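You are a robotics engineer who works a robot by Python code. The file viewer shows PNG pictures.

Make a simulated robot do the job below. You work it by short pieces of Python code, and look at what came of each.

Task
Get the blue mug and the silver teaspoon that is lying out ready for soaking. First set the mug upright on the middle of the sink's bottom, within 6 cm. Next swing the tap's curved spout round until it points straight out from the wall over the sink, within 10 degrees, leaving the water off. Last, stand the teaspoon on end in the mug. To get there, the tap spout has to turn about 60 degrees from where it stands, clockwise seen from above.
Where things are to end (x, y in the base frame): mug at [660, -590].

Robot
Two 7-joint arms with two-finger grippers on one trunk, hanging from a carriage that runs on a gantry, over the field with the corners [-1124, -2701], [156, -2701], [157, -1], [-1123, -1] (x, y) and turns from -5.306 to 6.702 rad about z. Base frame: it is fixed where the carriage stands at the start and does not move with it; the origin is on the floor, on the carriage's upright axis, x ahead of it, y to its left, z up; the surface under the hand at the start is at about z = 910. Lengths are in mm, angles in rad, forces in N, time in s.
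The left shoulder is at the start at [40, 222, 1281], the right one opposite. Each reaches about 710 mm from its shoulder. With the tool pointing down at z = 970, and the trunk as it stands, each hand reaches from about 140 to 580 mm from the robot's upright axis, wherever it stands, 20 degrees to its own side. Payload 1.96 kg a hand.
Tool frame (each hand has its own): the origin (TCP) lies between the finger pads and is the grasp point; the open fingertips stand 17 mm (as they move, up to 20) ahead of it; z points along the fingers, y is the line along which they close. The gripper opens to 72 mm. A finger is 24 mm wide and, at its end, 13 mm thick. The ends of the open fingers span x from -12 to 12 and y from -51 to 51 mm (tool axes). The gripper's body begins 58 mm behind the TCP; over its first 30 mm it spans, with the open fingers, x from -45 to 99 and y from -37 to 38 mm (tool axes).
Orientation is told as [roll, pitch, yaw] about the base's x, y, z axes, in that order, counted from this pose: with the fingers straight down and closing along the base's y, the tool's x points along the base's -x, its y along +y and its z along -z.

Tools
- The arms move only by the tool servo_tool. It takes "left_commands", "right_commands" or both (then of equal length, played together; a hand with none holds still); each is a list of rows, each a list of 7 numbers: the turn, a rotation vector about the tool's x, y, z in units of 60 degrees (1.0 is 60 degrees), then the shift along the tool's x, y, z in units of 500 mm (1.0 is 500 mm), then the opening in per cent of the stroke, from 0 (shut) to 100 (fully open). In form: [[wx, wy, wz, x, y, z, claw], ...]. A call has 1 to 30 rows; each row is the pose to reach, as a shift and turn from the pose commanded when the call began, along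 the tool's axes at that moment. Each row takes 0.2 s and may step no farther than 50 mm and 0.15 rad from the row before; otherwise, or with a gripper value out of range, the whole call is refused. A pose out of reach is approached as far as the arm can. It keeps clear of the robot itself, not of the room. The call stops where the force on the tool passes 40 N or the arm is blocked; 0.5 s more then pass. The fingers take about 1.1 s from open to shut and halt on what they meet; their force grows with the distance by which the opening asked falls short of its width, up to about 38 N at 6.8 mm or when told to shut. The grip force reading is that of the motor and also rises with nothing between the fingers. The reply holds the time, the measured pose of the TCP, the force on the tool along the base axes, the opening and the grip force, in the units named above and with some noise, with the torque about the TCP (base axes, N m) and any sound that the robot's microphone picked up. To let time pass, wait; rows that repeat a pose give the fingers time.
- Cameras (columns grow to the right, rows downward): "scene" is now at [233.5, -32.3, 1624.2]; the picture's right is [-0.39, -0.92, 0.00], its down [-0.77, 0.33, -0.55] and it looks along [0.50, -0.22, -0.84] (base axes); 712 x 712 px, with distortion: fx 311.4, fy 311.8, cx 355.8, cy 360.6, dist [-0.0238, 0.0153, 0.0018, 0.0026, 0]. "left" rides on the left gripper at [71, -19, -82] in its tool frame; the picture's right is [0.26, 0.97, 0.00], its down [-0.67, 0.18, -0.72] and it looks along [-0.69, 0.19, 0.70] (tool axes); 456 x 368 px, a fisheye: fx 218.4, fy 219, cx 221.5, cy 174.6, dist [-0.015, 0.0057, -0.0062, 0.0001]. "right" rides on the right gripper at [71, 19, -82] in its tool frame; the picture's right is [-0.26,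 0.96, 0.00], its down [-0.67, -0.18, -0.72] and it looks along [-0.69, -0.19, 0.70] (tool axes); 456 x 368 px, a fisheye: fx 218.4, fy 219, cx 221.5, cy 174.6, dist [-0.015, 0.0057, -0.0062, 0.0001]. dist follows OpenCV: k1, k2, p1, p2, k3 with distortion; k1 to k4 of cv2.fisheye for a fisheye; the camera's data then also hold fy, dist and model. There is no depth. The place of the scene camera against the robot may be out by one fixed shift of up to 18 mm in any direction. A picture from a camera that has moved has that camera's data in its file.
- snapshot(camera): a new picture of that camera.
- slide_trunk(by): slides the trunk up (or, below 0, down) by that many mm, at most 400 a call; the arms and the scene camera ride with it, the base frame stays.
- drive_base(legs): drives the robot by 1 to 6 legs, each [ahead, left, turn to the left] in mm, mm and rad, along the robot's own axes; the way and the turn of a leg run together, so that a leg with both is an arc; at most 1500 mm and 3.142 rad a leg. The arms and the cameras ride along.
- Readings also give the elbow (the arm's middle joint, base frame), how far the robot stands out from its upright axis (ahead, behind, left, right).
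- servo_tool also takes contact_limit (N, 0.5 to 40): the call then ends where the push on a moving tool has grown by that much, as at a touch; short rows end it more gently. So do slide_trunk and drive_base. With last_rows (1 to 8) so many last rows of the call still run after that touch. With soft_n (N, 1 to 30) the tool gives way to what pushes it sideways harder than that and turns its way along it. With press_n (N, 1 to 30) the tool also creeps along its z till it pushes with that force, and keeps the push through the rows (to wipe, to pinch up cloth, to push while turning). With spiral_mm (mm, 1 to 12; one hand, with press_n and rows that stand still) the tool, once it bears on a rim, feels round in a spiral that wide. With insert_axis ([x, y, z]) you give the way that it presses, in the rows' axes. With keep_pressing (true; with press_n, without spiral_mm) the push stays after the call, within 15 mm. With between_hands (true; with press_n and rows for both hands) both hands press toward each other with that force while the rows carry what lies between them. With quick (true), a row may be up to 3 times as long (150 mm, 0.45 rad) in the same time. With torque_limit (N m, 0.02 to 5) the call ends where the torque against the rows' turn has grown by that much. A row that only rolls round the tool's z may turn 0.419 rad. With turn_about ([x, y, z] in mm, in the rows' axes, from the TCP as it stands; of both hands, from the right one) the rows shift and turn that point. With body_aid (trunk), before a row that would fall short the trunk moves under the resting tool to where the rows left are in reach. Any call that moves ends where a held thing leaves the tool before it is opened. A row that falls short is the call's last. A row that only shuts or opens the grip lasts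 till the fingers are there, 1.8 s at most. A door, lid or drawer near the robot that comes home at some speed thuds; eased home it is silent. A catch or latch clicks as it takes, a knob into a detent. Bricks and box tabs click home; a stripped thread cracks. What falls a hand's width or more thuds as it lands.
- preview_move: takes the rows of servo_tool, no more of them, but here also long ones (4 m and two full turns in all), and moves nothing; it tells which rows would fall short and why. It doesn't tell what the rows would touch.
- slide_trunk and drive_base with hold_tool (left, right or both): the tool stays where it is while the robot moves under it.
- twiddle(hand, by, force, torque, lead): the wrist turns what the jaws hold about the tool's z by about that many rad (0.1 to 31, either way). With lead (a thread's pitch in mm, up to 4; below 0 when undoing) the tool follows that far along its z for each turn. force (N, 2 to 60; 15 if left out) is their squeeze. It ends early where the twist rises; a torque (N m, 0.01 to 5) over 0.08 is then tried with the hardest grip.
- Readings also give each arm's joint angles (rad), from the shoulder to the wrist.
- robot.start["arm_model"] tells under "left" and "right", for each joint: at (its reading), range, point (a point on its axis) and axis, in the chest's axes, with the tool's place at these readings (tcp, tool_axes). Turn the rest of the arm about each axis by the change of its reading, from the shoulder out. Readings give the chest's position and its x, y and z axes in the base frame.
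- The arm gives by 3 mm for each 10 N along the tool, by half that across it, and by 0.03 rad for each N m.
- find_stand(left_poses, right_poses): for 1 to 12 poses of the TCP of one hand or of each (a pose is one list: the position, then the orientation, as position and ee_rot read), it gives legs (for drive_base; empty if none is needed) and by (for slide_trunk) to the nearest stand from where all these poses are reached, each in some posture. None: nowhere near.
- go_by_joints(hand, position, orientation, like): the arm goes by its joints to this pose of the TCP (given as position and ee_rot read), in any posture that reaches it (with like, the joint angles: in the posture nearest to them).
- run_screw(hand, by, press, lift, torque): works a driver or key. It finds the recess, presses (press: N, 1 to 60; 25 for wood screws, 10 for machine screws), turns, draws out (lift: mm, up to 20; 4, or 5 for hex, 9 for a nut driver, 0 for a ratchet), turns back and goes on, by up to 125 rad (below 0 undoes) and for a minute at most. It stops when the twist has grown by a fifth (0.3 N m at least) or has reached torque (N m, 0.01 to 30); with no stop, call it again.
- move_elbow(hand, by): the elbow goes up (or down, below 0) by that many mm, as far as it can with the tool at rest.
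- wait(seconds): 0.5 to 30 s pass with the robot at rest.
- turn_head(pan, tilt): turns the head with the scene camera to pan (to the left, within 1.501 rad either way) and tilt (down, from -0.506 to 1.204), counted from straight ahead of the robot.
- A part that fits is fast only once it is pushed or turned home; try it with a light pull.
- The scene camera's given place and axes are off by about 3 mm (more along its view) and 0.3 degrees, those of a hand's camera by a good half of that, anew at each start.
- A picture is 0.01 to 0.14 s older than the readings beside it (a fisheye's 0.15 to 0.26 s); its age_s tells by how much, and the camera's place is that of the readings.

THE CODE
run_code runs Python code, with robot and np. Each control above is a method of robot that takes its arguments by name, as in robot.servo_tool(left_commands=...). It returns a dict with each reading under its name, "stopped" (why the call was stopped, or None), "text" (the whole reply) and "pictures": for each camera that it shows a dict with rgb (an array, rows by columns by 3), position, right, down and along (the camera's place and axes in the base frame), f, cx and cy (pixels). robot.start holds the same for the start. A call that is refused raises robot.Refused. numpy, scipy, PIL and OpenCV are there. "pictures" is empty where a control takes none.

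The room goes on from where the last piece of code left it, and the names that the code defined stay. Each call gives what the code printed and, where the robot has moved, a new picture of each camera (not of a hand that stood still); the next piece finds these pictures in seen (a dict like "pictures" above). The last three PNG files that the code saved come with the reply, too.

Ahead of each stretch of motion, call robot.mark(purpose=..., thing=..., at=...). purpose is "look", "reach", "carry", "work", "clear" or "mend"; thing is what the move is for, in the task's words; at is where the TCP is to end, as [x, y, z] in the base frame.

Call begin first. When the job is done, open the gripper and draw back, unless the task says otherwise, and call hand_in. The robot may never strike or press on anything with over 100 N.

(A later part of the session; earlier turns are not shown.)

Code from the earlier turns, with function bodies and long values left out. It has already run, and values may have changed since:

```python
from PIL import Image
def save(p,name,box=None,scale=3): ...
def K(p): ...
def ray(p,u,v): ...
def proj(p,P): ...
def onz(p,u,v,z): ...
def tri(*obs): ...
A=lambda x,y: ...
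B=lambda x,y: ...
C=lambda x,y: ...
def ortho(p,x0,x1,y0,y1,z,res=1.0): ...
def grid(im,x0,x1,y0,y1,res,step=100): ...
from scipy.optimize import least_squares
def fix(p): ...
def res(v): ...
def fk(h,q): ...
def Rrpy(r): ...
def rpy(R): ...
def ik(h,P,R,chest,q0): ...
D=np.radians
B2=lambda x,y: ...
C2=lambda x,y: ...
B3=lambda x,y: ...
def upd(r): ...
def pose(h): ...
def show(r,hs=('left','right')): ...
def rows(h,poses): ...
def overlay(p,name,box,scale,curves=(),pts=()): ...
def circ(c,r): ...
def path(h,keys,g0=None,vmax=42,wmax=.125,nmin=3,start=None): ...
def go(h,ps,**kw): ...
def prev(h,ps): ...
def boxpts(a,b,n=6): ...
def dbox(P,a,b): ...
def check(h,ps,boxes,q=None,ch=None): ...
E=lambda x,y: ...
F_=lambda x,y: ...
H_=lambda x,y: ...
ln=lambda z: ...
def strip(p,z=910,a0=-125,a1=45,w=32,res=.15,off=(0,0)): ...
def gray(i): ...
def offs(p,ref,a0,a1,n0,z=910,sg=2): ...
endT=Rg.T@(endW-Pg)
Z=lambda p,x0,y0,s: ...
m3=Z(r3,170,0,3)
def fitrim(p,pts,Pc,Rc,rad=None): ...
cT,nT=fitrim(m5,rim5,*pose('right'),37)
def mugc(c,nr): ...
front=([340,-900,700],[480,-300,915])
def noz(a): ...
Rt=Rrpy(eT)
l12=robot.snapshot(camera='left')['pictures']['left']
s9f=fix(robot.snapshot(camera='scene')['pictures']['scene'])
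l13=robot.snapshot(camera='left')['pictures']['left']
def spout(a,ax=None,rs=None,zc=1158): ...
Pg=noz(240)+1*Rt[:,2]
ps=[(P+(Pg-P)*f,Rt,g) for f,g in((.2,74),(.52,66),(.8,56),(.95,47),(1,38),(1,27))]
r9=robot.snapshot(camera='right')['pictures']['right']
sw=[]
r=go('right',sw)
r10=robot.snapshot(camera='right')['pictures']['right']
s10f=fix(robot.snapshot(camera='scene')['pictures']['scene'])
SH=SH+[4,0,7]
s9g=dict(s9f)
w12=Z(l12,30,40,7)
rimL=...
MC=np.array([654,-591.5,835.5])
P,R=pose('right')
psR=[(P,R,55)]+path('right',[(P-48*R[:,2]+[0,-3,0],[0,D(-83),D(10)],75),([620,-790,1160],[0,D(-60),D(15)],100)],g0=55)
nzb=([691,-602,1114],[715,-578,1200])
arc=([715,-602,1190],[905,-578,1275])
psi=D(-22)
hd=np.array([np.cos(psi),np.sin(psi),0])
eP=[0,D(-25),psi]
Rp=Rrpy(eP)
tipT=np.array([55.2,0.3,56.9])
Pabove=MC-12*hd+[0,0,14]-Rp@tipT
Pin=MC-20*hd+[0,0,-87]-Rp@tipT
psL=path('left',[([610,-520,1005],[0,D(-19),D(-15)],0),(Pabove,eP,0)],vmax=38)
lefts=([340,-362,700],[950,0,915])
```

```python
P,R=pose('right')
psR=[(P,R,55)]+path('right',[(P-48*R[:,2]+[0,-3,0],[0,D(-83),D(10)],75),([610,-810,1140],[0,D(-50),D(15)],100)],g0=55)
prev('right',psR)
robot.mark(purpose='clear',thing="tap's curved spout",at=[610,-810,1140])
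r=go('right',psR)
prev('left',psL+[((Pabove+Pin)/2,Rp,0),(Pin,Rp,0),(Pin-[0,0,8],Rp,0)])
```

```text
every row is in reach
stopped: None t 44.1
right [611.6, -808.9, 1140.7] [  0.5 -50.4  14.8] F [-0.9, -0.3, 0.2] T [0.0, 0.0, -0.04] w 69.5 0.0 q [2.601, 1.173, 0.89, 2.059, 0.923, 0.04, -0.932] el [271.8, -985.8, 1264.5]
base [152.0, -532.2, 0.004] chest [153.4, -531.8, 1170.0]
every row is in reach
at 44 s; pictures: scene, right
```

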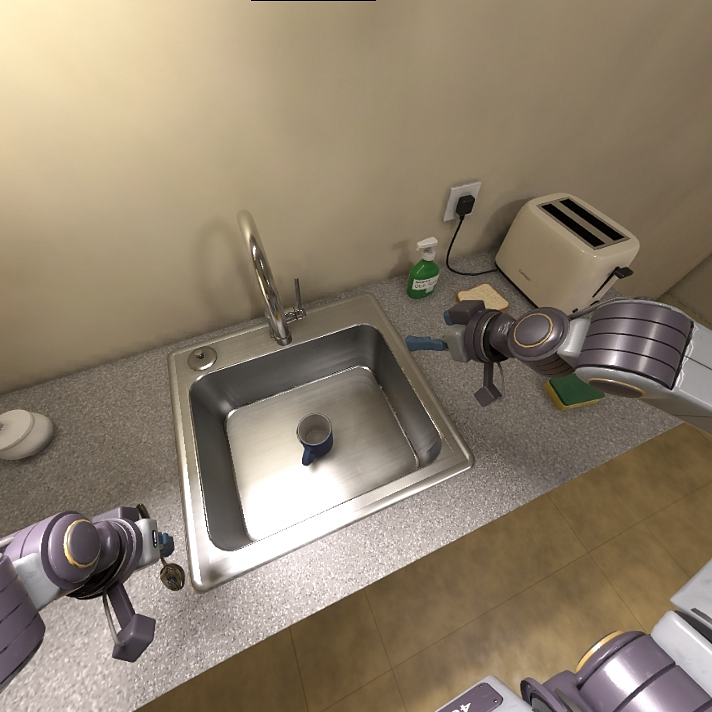

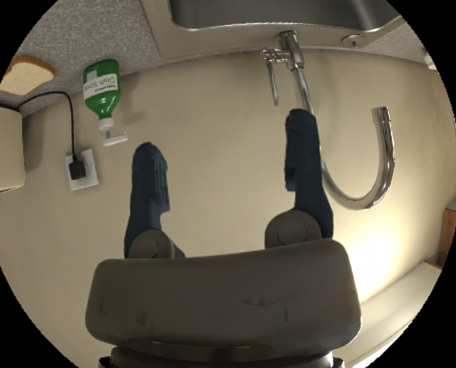

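```python
robot.mark(purpose='carry',thing='silver teaspoon',at=[float(v) for v in Pin])
psL=path('left',[([610,-520,1005],[0,D(-19),D(-15)],0),(Pabove,eP,0)],vmax=38)
r=go('left',psL)
def spoonc():
    P,R=pose('left');return [np.linspace(P+R@tipT,P+R@endT,10)]
l14=robot.snapshot(camera='left')['pictures']['left'];s11f=fix(robot.snapshot(camera='scene')['pictures']['scene'])
overlay(l14,'a.png',(130,0,350,260),4,mugc(MC,[0,0,1])[:1]+spoonc());overlay(s11f,'b.png',(240,370,380,510),6,mugc(MC,[0,0,1])[:1]+spoonc());
```

```text
stopped: None t 47.0
left [668.2, -595.1, 922.2] [  0.1 -25.  -22.1] F [-0.3, -0.1, -0.9] T [0.05, 0.0, 0.02] w 6.0 37.2 q [1.869, -0.401, 0.607, 0.951, 0.536, -0.379, -0.279] el [420.1, -422.4, 1219.0]
base [152.0, -532.2, 0.004] chest [153.4, -531.8, 1170.2]
at 47 s; pictures: scene, left, a.png, b.png
```

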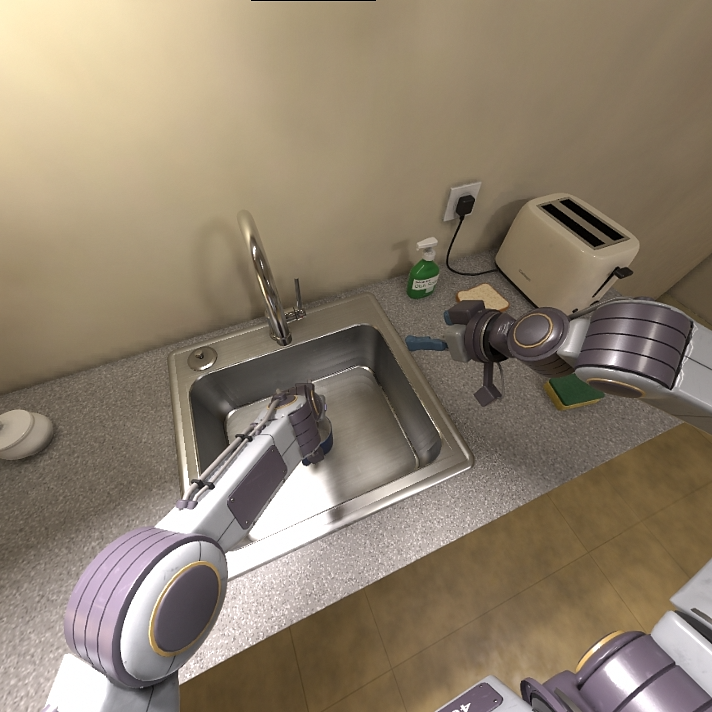

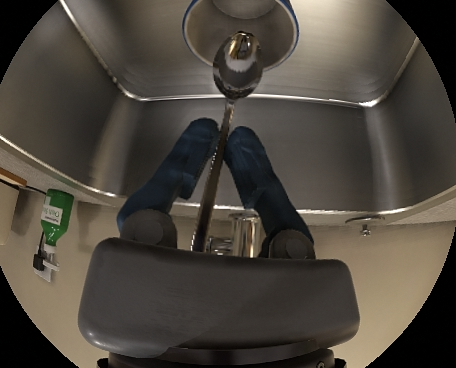

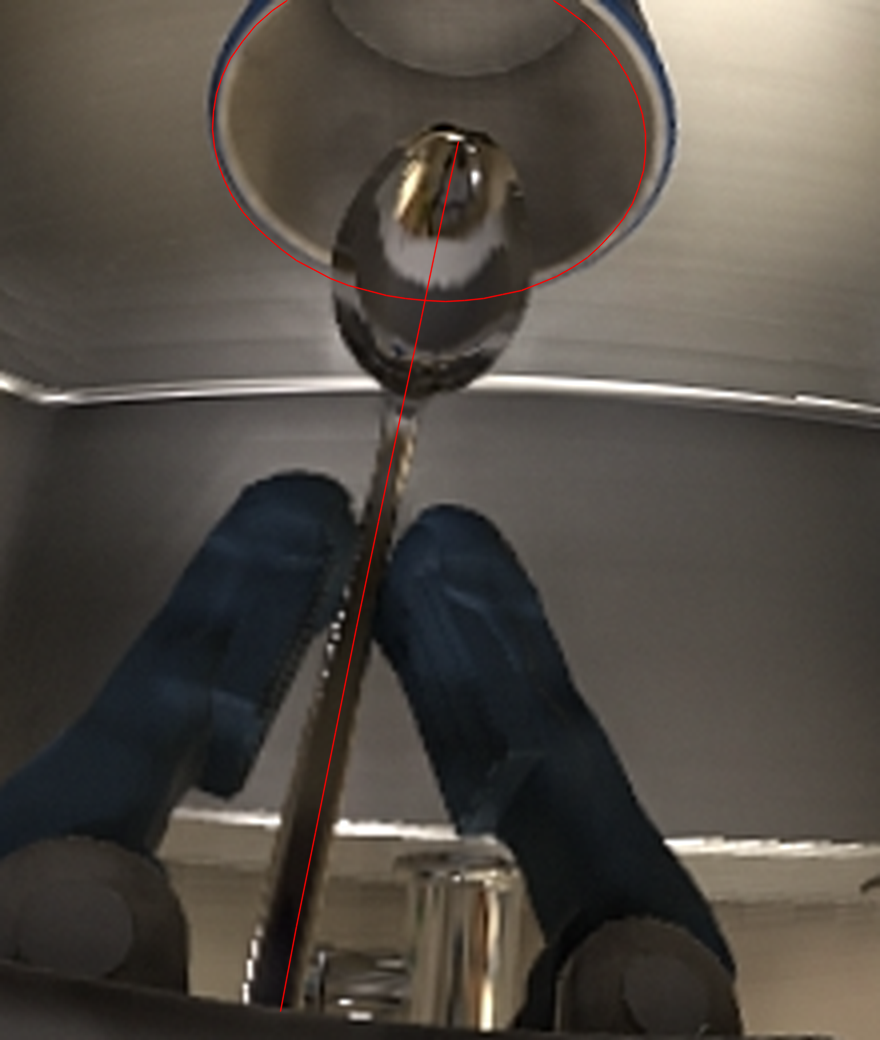

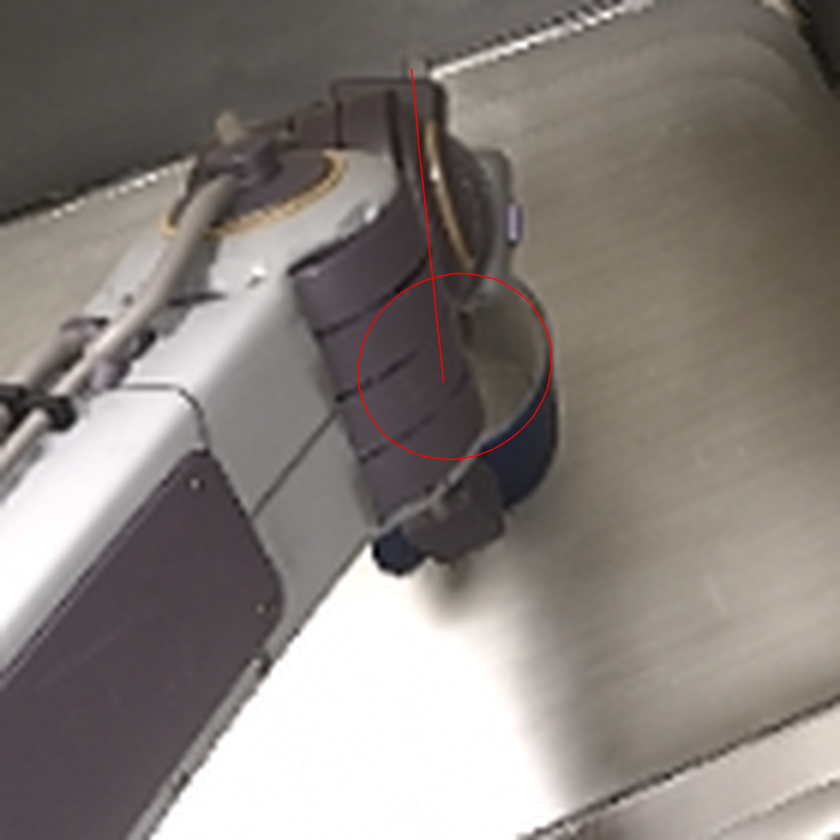

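```python
w14=Z(l14,130,0,4)
rim=[(262,5),(235,50),(221,110),(235,180),(275,235),(325,267),(560,270),(615,238),(652,190),(664,130),(648,60),(610,5)]
bot=[(335,5),(365,45),(410,68),(470,76),(530,64),(575,32)]
for z in(833,836,839):
    f=least_squares(lambda v:[np.linalg.norm(onz(*w14(*q),z)[:2]-v[:2])-v[2] for q in rim],[655,-590,37]);print(z,f.x,np.abs(f.fun).max())
for z in(740,745,750):
    f=least_squares(lambda v:[np.linalg.norm(onz(*w14(*q),z)[:2]-v[:2])-v[2] for q in bot],[655,-590,30]);print('bottom',z,f.x,np.abs(f.fun).max())
b3=[(250,360),(300,367),(350,357),(395,325),(418,280)]
for z in(912,917,922): print('r3',z,[np.linalg.norm(onz(*m3(*q),z)[:2]-[574,-140.3]).round(1) for q in b3])
```

```text
833 [ 652.941 -589.442   38.564] 0.8448183287149575
836 [ 651.036 -589.111   37.698] 0.8258478722184179
839 [ 649.131 -588.78    36.832] 0.8068774138058856
bottom 740 [ 655.988 -589.317   34.285] 0.5282620901020891
bottom 745 [ 654.049 -588.995   33.528] 0.5166058212041946
bottom 750 [ 652.11  -588.672   32.772] 0.5049495417952627
r3 912 [np.float64(35.6), np.float64(37.2), np.float64(38.8), np.float64(39.0), np.float64(37.4)]
r3 917 [np.float64(32.8), np.float64(33.9), np.float64(35.3), np.float64(35.8), np.float64(34.9)]
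r3 922 [np.float64(30.1), np.float64(30.6), np.float64(31.8), np.float64(32.6), np.float64(32.5)]
at 47 s; pictures: none, as the robot has not moved
```

```python
MC=np.array([652,-590.2,835.5]);Pin=MC-20.5*hd+[0,0,-87.5]-Rp@tipT;print(Pin)
robot.mark(purpose='carry',thing='silver teaspoon',at=[float(v) for v in Pin])
r=go('left',path('left',[(Pin+[0,0,18]+1*hd,eP,0)],vmax=22))
l15=robot.snapshot(camera='left')['pictures']['left']
overlay(l15,'a.png',(100,20,350,280),4,mugc(MC,[0,0,1])[:1]+spoonc());
```

```text
[ 656.97  -592.531  822.897]
stopped: None t 48.7
left [657.1, -594.8, 843.5] [  0.1 -24.9 -21.7] F [0.5, -0.1, -0.5] T [-0.02, -0.02, 0.01] w 6.0 37.0 q [1.602, -0.419, 0.599, 0.798, 0.565, -0.248, -0.384] el [424.4, -426.7, 1153.4]
base [152.0, -532.2, 0.004] chest [154.1, -531.5, 1171.1]
at 49 s; pictures: scene, left, a.png
```

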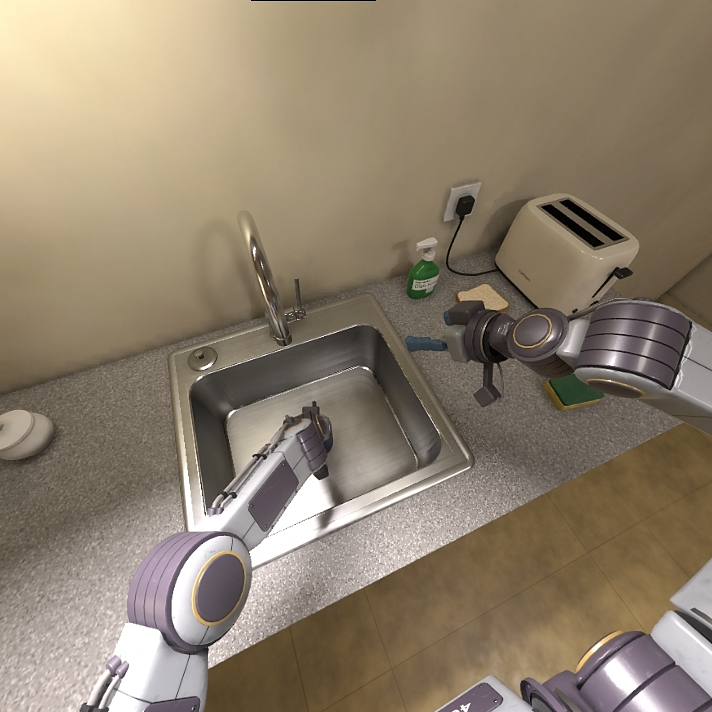

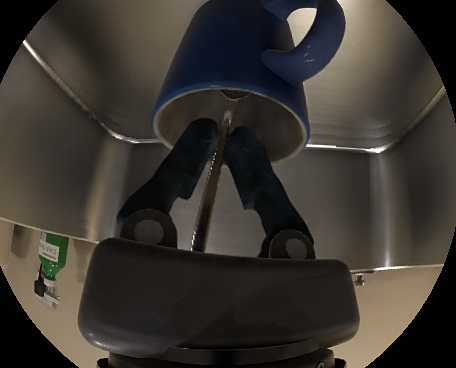

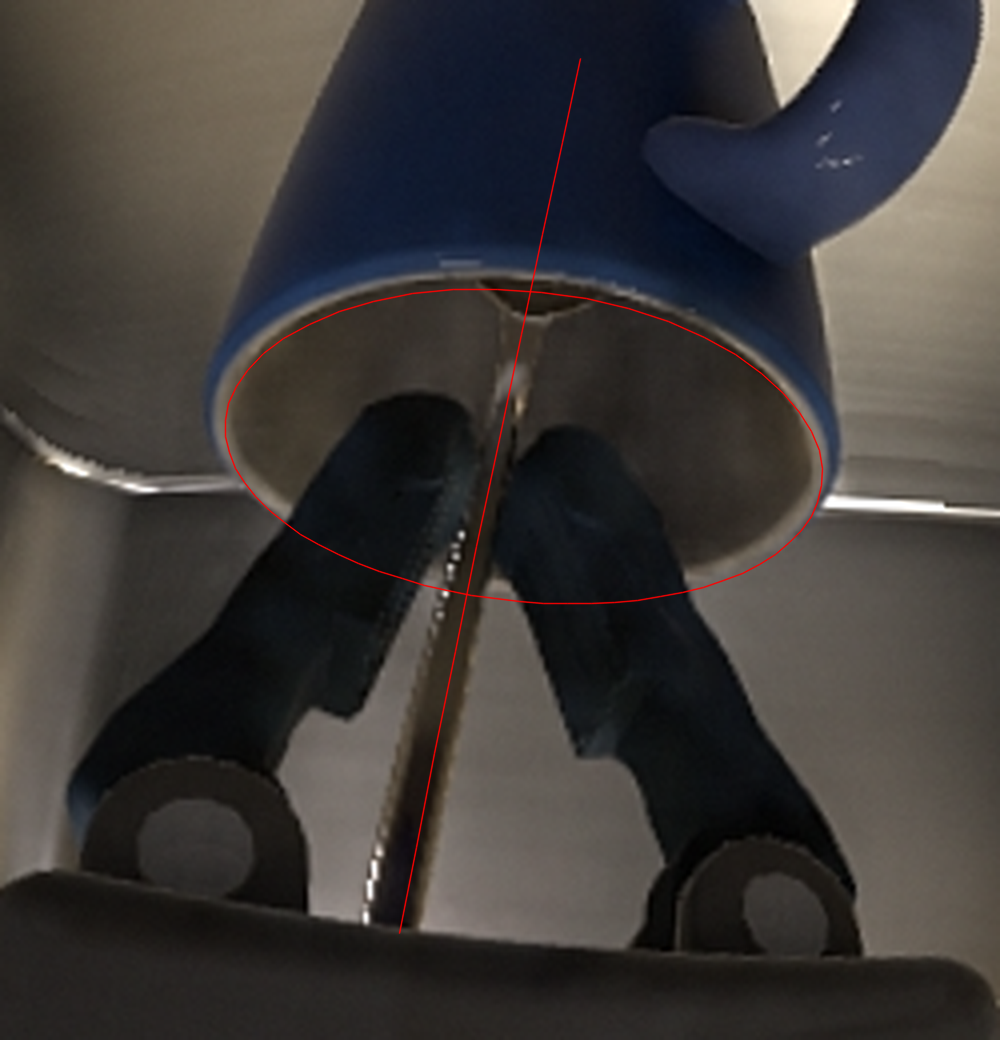

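```python
P,R=pose('left');Pe=Pin+[0,0,-0.5]
fr=np.cumsum([4,4,3,3,2,2,1.5,1.5]);fr=fr/fr[-1]
ps=[(P+(Pe-P)*[min(1,2*f),min(1,2*f),f],R,0) for f in fr]
r=go('left',ps,contact_limit=2.5)
l16=robot.snapshot(camera='left')['pictures']['left']
overlay(l16,'a.png',(100,20,350,280),4,mugc(MC,[0,0,1])[:1]+spoonc());
```

```text
stopped: None t 50.8
left [657.3, -593.2, 822.2] [  0.1 -24.9 -21.7] F [0.3, 0.3, 0.1] T [-0.02, -0.03, -0.02] w 6.0 37.3 q [1.503, -0.419, 0.628, 0.696, 0.597, -0.223, -0.475] el [421.9, -428.9, 1134.3]
base [152.0, -532.2, 0.004] chest [152.2, -530.1, 1170.4]
at 51 s; pictures: scene, left, a.png
```

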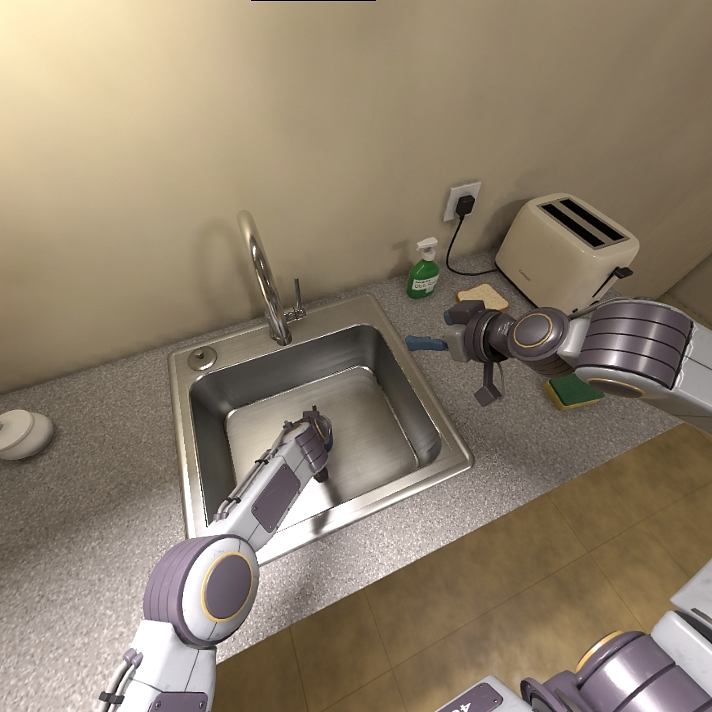

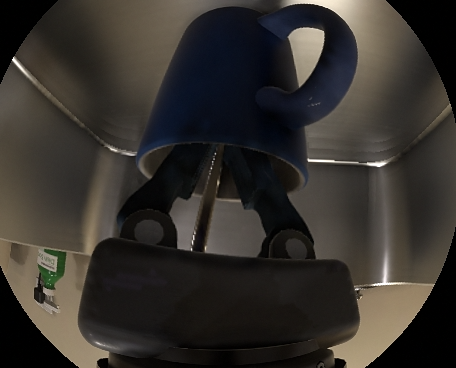

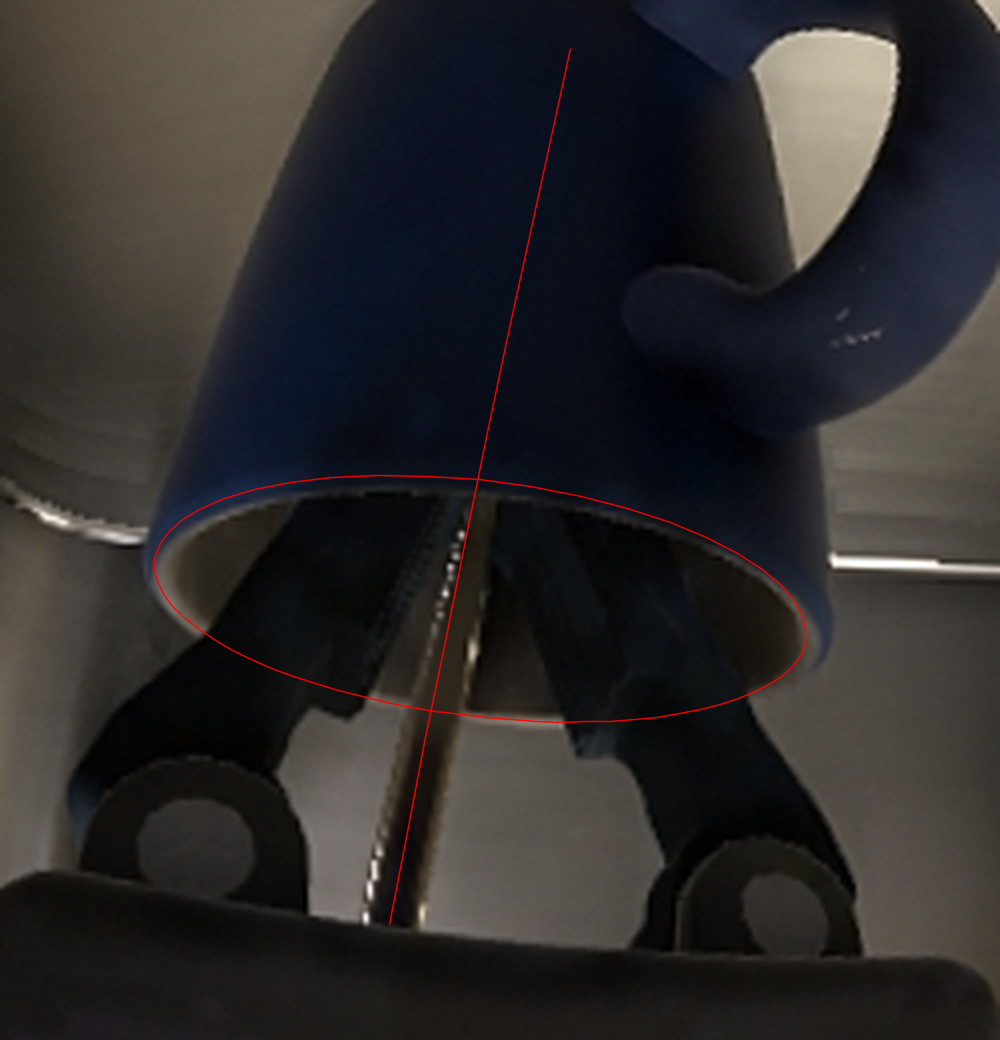

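```python
P,R=pose('left')
robot.mark(purpose='clear',thing='silver teaspoon',at=[560,-400,1070])
r=go('left',[(P,R,25)]);print([l for l in r['text'].split('\n') if 'sound' in l or 'heard' in l])
l17=robot.snapshot(camera='left')['pictures']['left']
overlay(l17,'a.png',(100,20,350,280),4);
```

```text
stopped: None t 51.6
left [657.0, -593.2, 821.9] [  0.1 -24.9 -21.7] F [0.0, -0.6, 0.5] T [-0.02, -0.01, 0.01] w 18.3 0.1 q [1.503, -0.419, 0.628, 0.698, 0.597, -0.222, -0.473] el [421.9, -428.9, 1134.3]
base [152.0, -532.2, 0.004] chest [152.2, -530.1, 1170.4]
[]
at 52 s; pictures: scene, left, a.png
```

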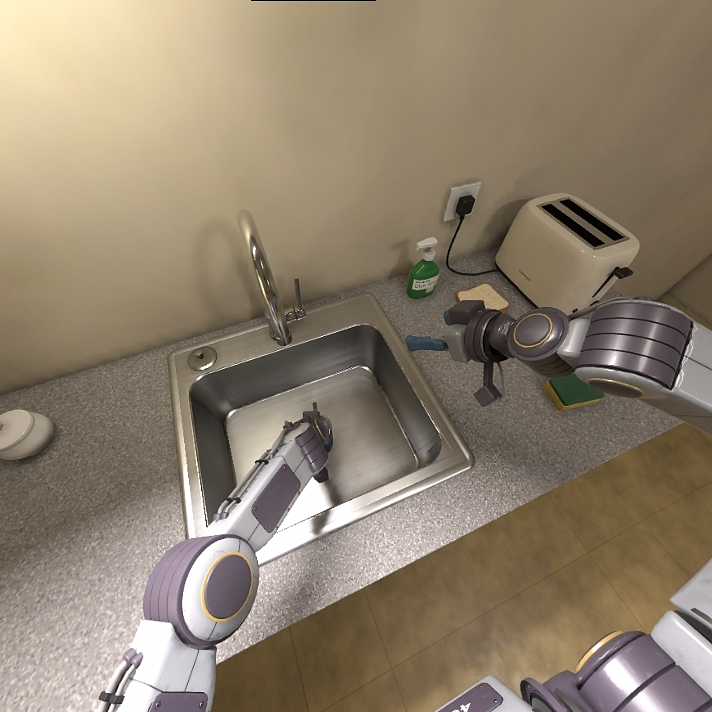

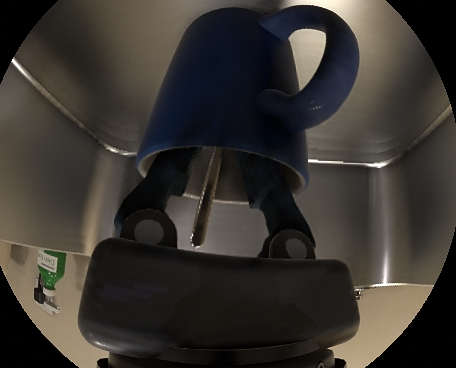

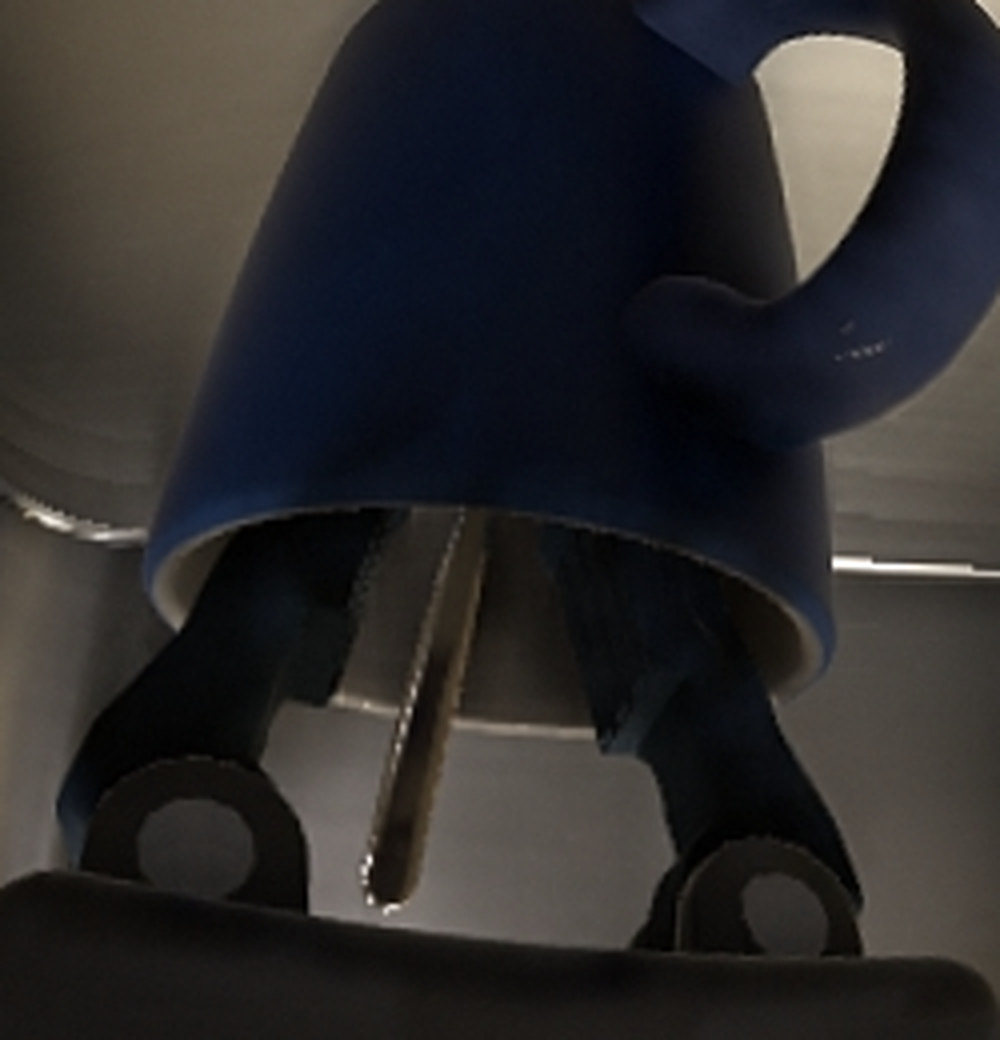

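```python
P,R=pose('left');e=rpy(R)
ps=path('left',[(P-7*hd+[0,0,26],e,25),(P-16*hd+[0,0,56],e,25),([545,-400,1060],[0,D(-10),D(-15)],100)],vmax=36)
check('left',ps,[nzb,arc,front,lefts]);prev('left',ps)
robot.mark(purpose='clear',thing='silver teaspoon',at=[545,-400,1060])
r=go('left',ps);print([l for l in r['text'].split('\n') if 'sound' in l or 'heard' in l])
l18=robot.snapshot(camera='left')['pictures']['left'];s12=robot.snapshot(camera='scene')['pictures']['scene'];s12f=fix(s12);r12=robot.snapshot(camera='right')['pictures']['right']
c=proj(l18,MC)[0].round().astype(int)
Image.fromarray(np.hstack([overlay(s12f,None,(270,385,360,485),7,[circ([660,-590,738],60)]),overlay(l18,None,(c[0]-60,c[1]-75,c[0]+70,c[1]+65),5)])).save('a.png')
overlay(r12,'b.png',(240,10,420,230),4,[spout(a,zc=1166) for a in(170,180,190)]);
```

```text
[ 654. -592.  835.] [  0. -25. -22.] 25 hand 31 arm 74 err 0.0 [ 1.57 -0.39  0.67  0.8   0.62 -0.19 -0.45]
[ 647. -589.  862.] [  0. -25. -22.] 25 hand 26 arm 88 err 0.0 [ 1.69 -0.33  0.74  0.97  0.65 -0.15 -0.41]
[ 637. -584.  894.] [  0. -25. -22.] 25 hand 29 arm 84 err 0.0 [ 1.81 -0.27  0.81  1.15  0.69 -0.13 -0.37]
[ 625. -572.  924.] [  0. -24. -21.] 28 hand 33 arm 85 err 0.0 [ 1.92 -0.2   0.86  1.3   0.73 -0.12 -0.33]
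[ 613. -556.  952.] [  0. -23. -21.] 34 hand 54 arm 93 err 0.0 [ 2.02 -0.12  0.91  1.44  0.77 -0.14 -0.3 ]
[ 602. -536.  977.] [  0. -22. -20.] 42 hand 81 arm 107 err 0.0 [ 2.1  -0.04  0.94  1.55  0.81 -0.18 -0.28]
[ 590. -513.  999.] [  0. -20. -19.] 51 hand 103 arm 122 err 0.0 [ 2.18  0.05  0.96  1.65  0.84 -0.23 -0.27]
[ 579. -487. 1019.] [  0. -18. -18.] 62 hand 114 arm 139 err 0.0 [ 2.25  0.14  0.97  1.74  0.88 -0.29 -0.28]
[ 567. -460. 1035.] [  0. -15. -17.] 74 hand 131 arm 158 err 0.0 [ 2.31  0.22  0.97  1.81  0.91 -0.35 -0.29]
[ 556. -430. 1049.] [  0. -13. -16.] 87 hand 135 arm 179 err 0.0 [ 2.37  0.31  0.95  1.87  0.95 -0.42 -0.32]
[ 549. -410. 1057.] [  0. -11. -15.] 96 hand 140 arm 194 err 0.0 [ 2.41  0.37  0.94  1.9   0.97 -0.46 -0.35]
[ 545. -400. 1060.] [  0. -10. -15.] 100 hand 143 arm 202 err 0.0 [ 2.43  0.39  0.93  1.92  0.99 -0.48 -0.36]
every row is in reach
stopped: None t 54.7
left [544.9, -398.8, 1059.3] [ -0.6 -10.3 -15.2] F [-0.9, 0.2, 0.1] T [-0.01, -0.02, -0.02] w 71.8 0.1 q [2.405, 0.419, 0.953, 1.92, 1.009, -0.466, -0.38] el [369.8, -221.3, 1342.5]
base [152.0, -532.2, 0.004] chest [151.5, -531.0, 1171.6]
[]
at 55 s; pictures: scene, left, a.png, b.png
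```

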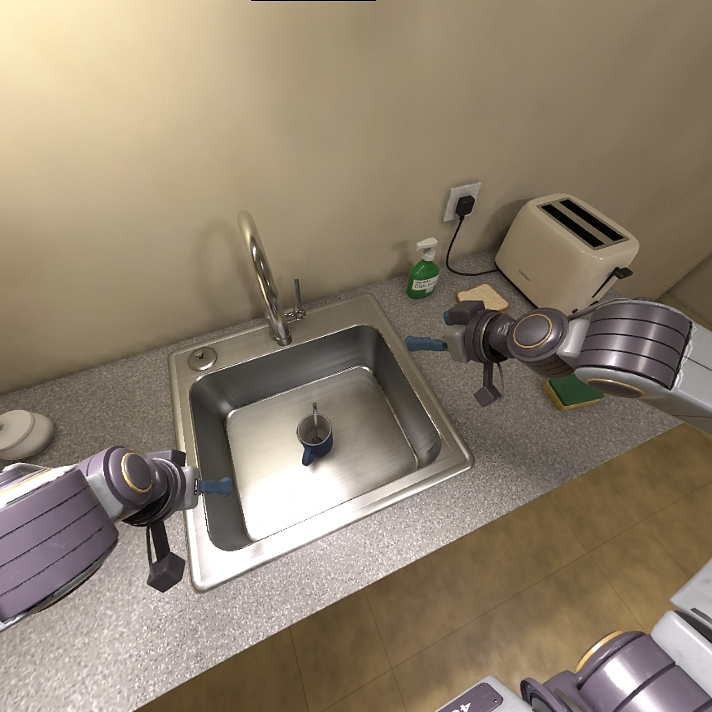

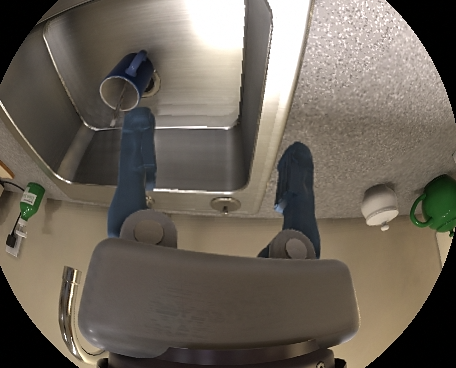

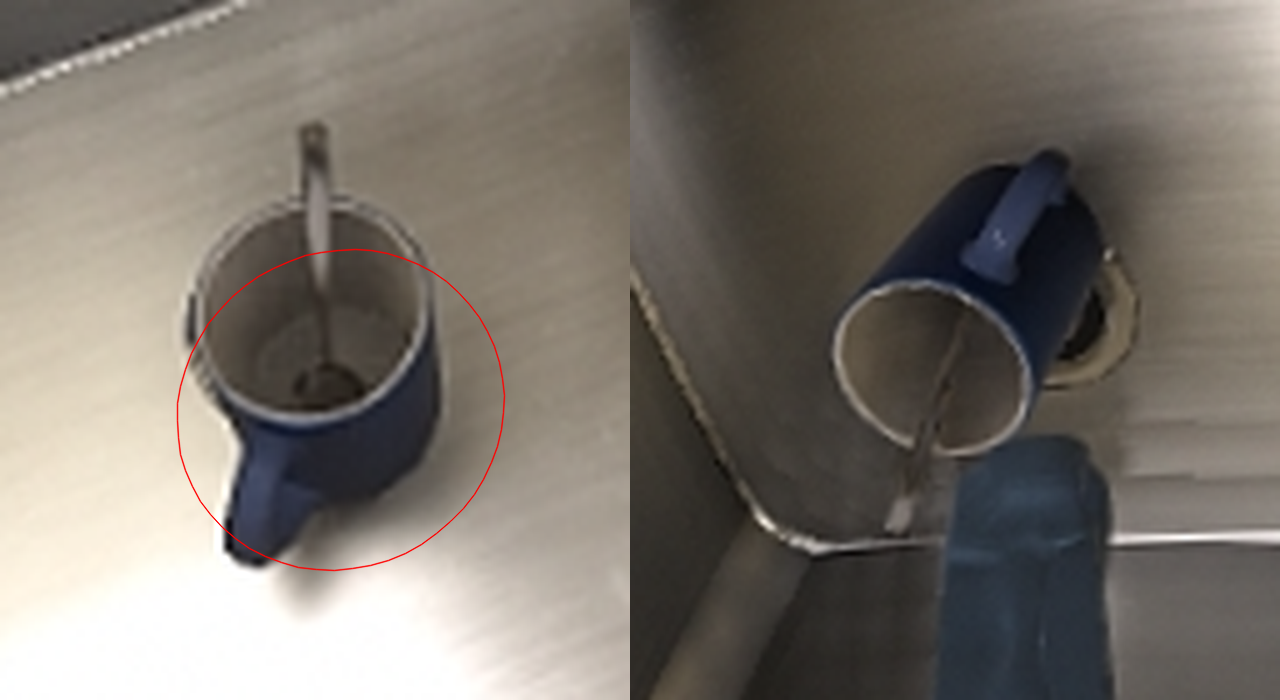

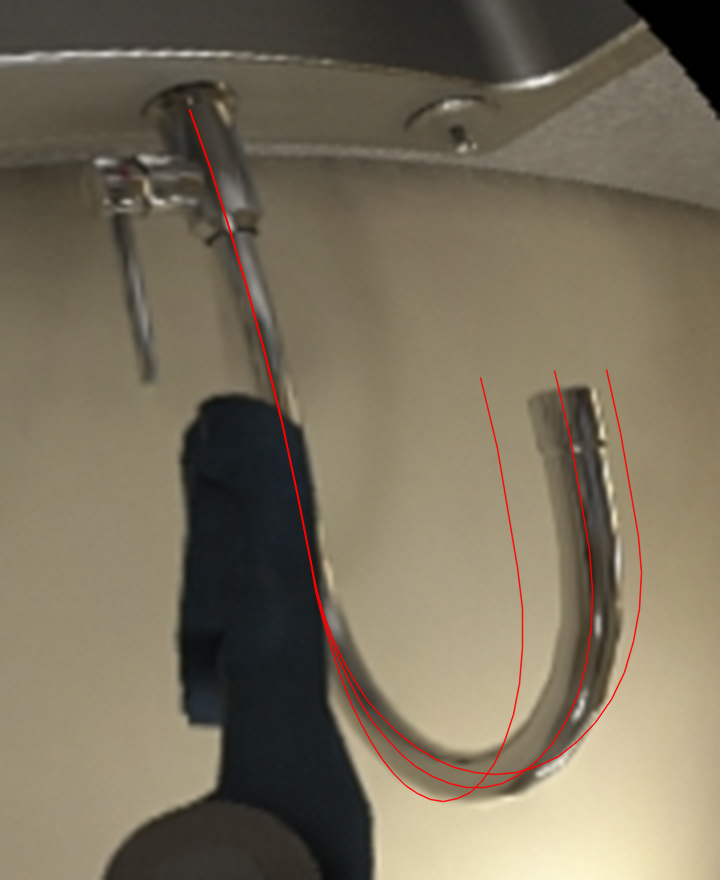

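Request:
hand_in()

```text
Handed in.
```

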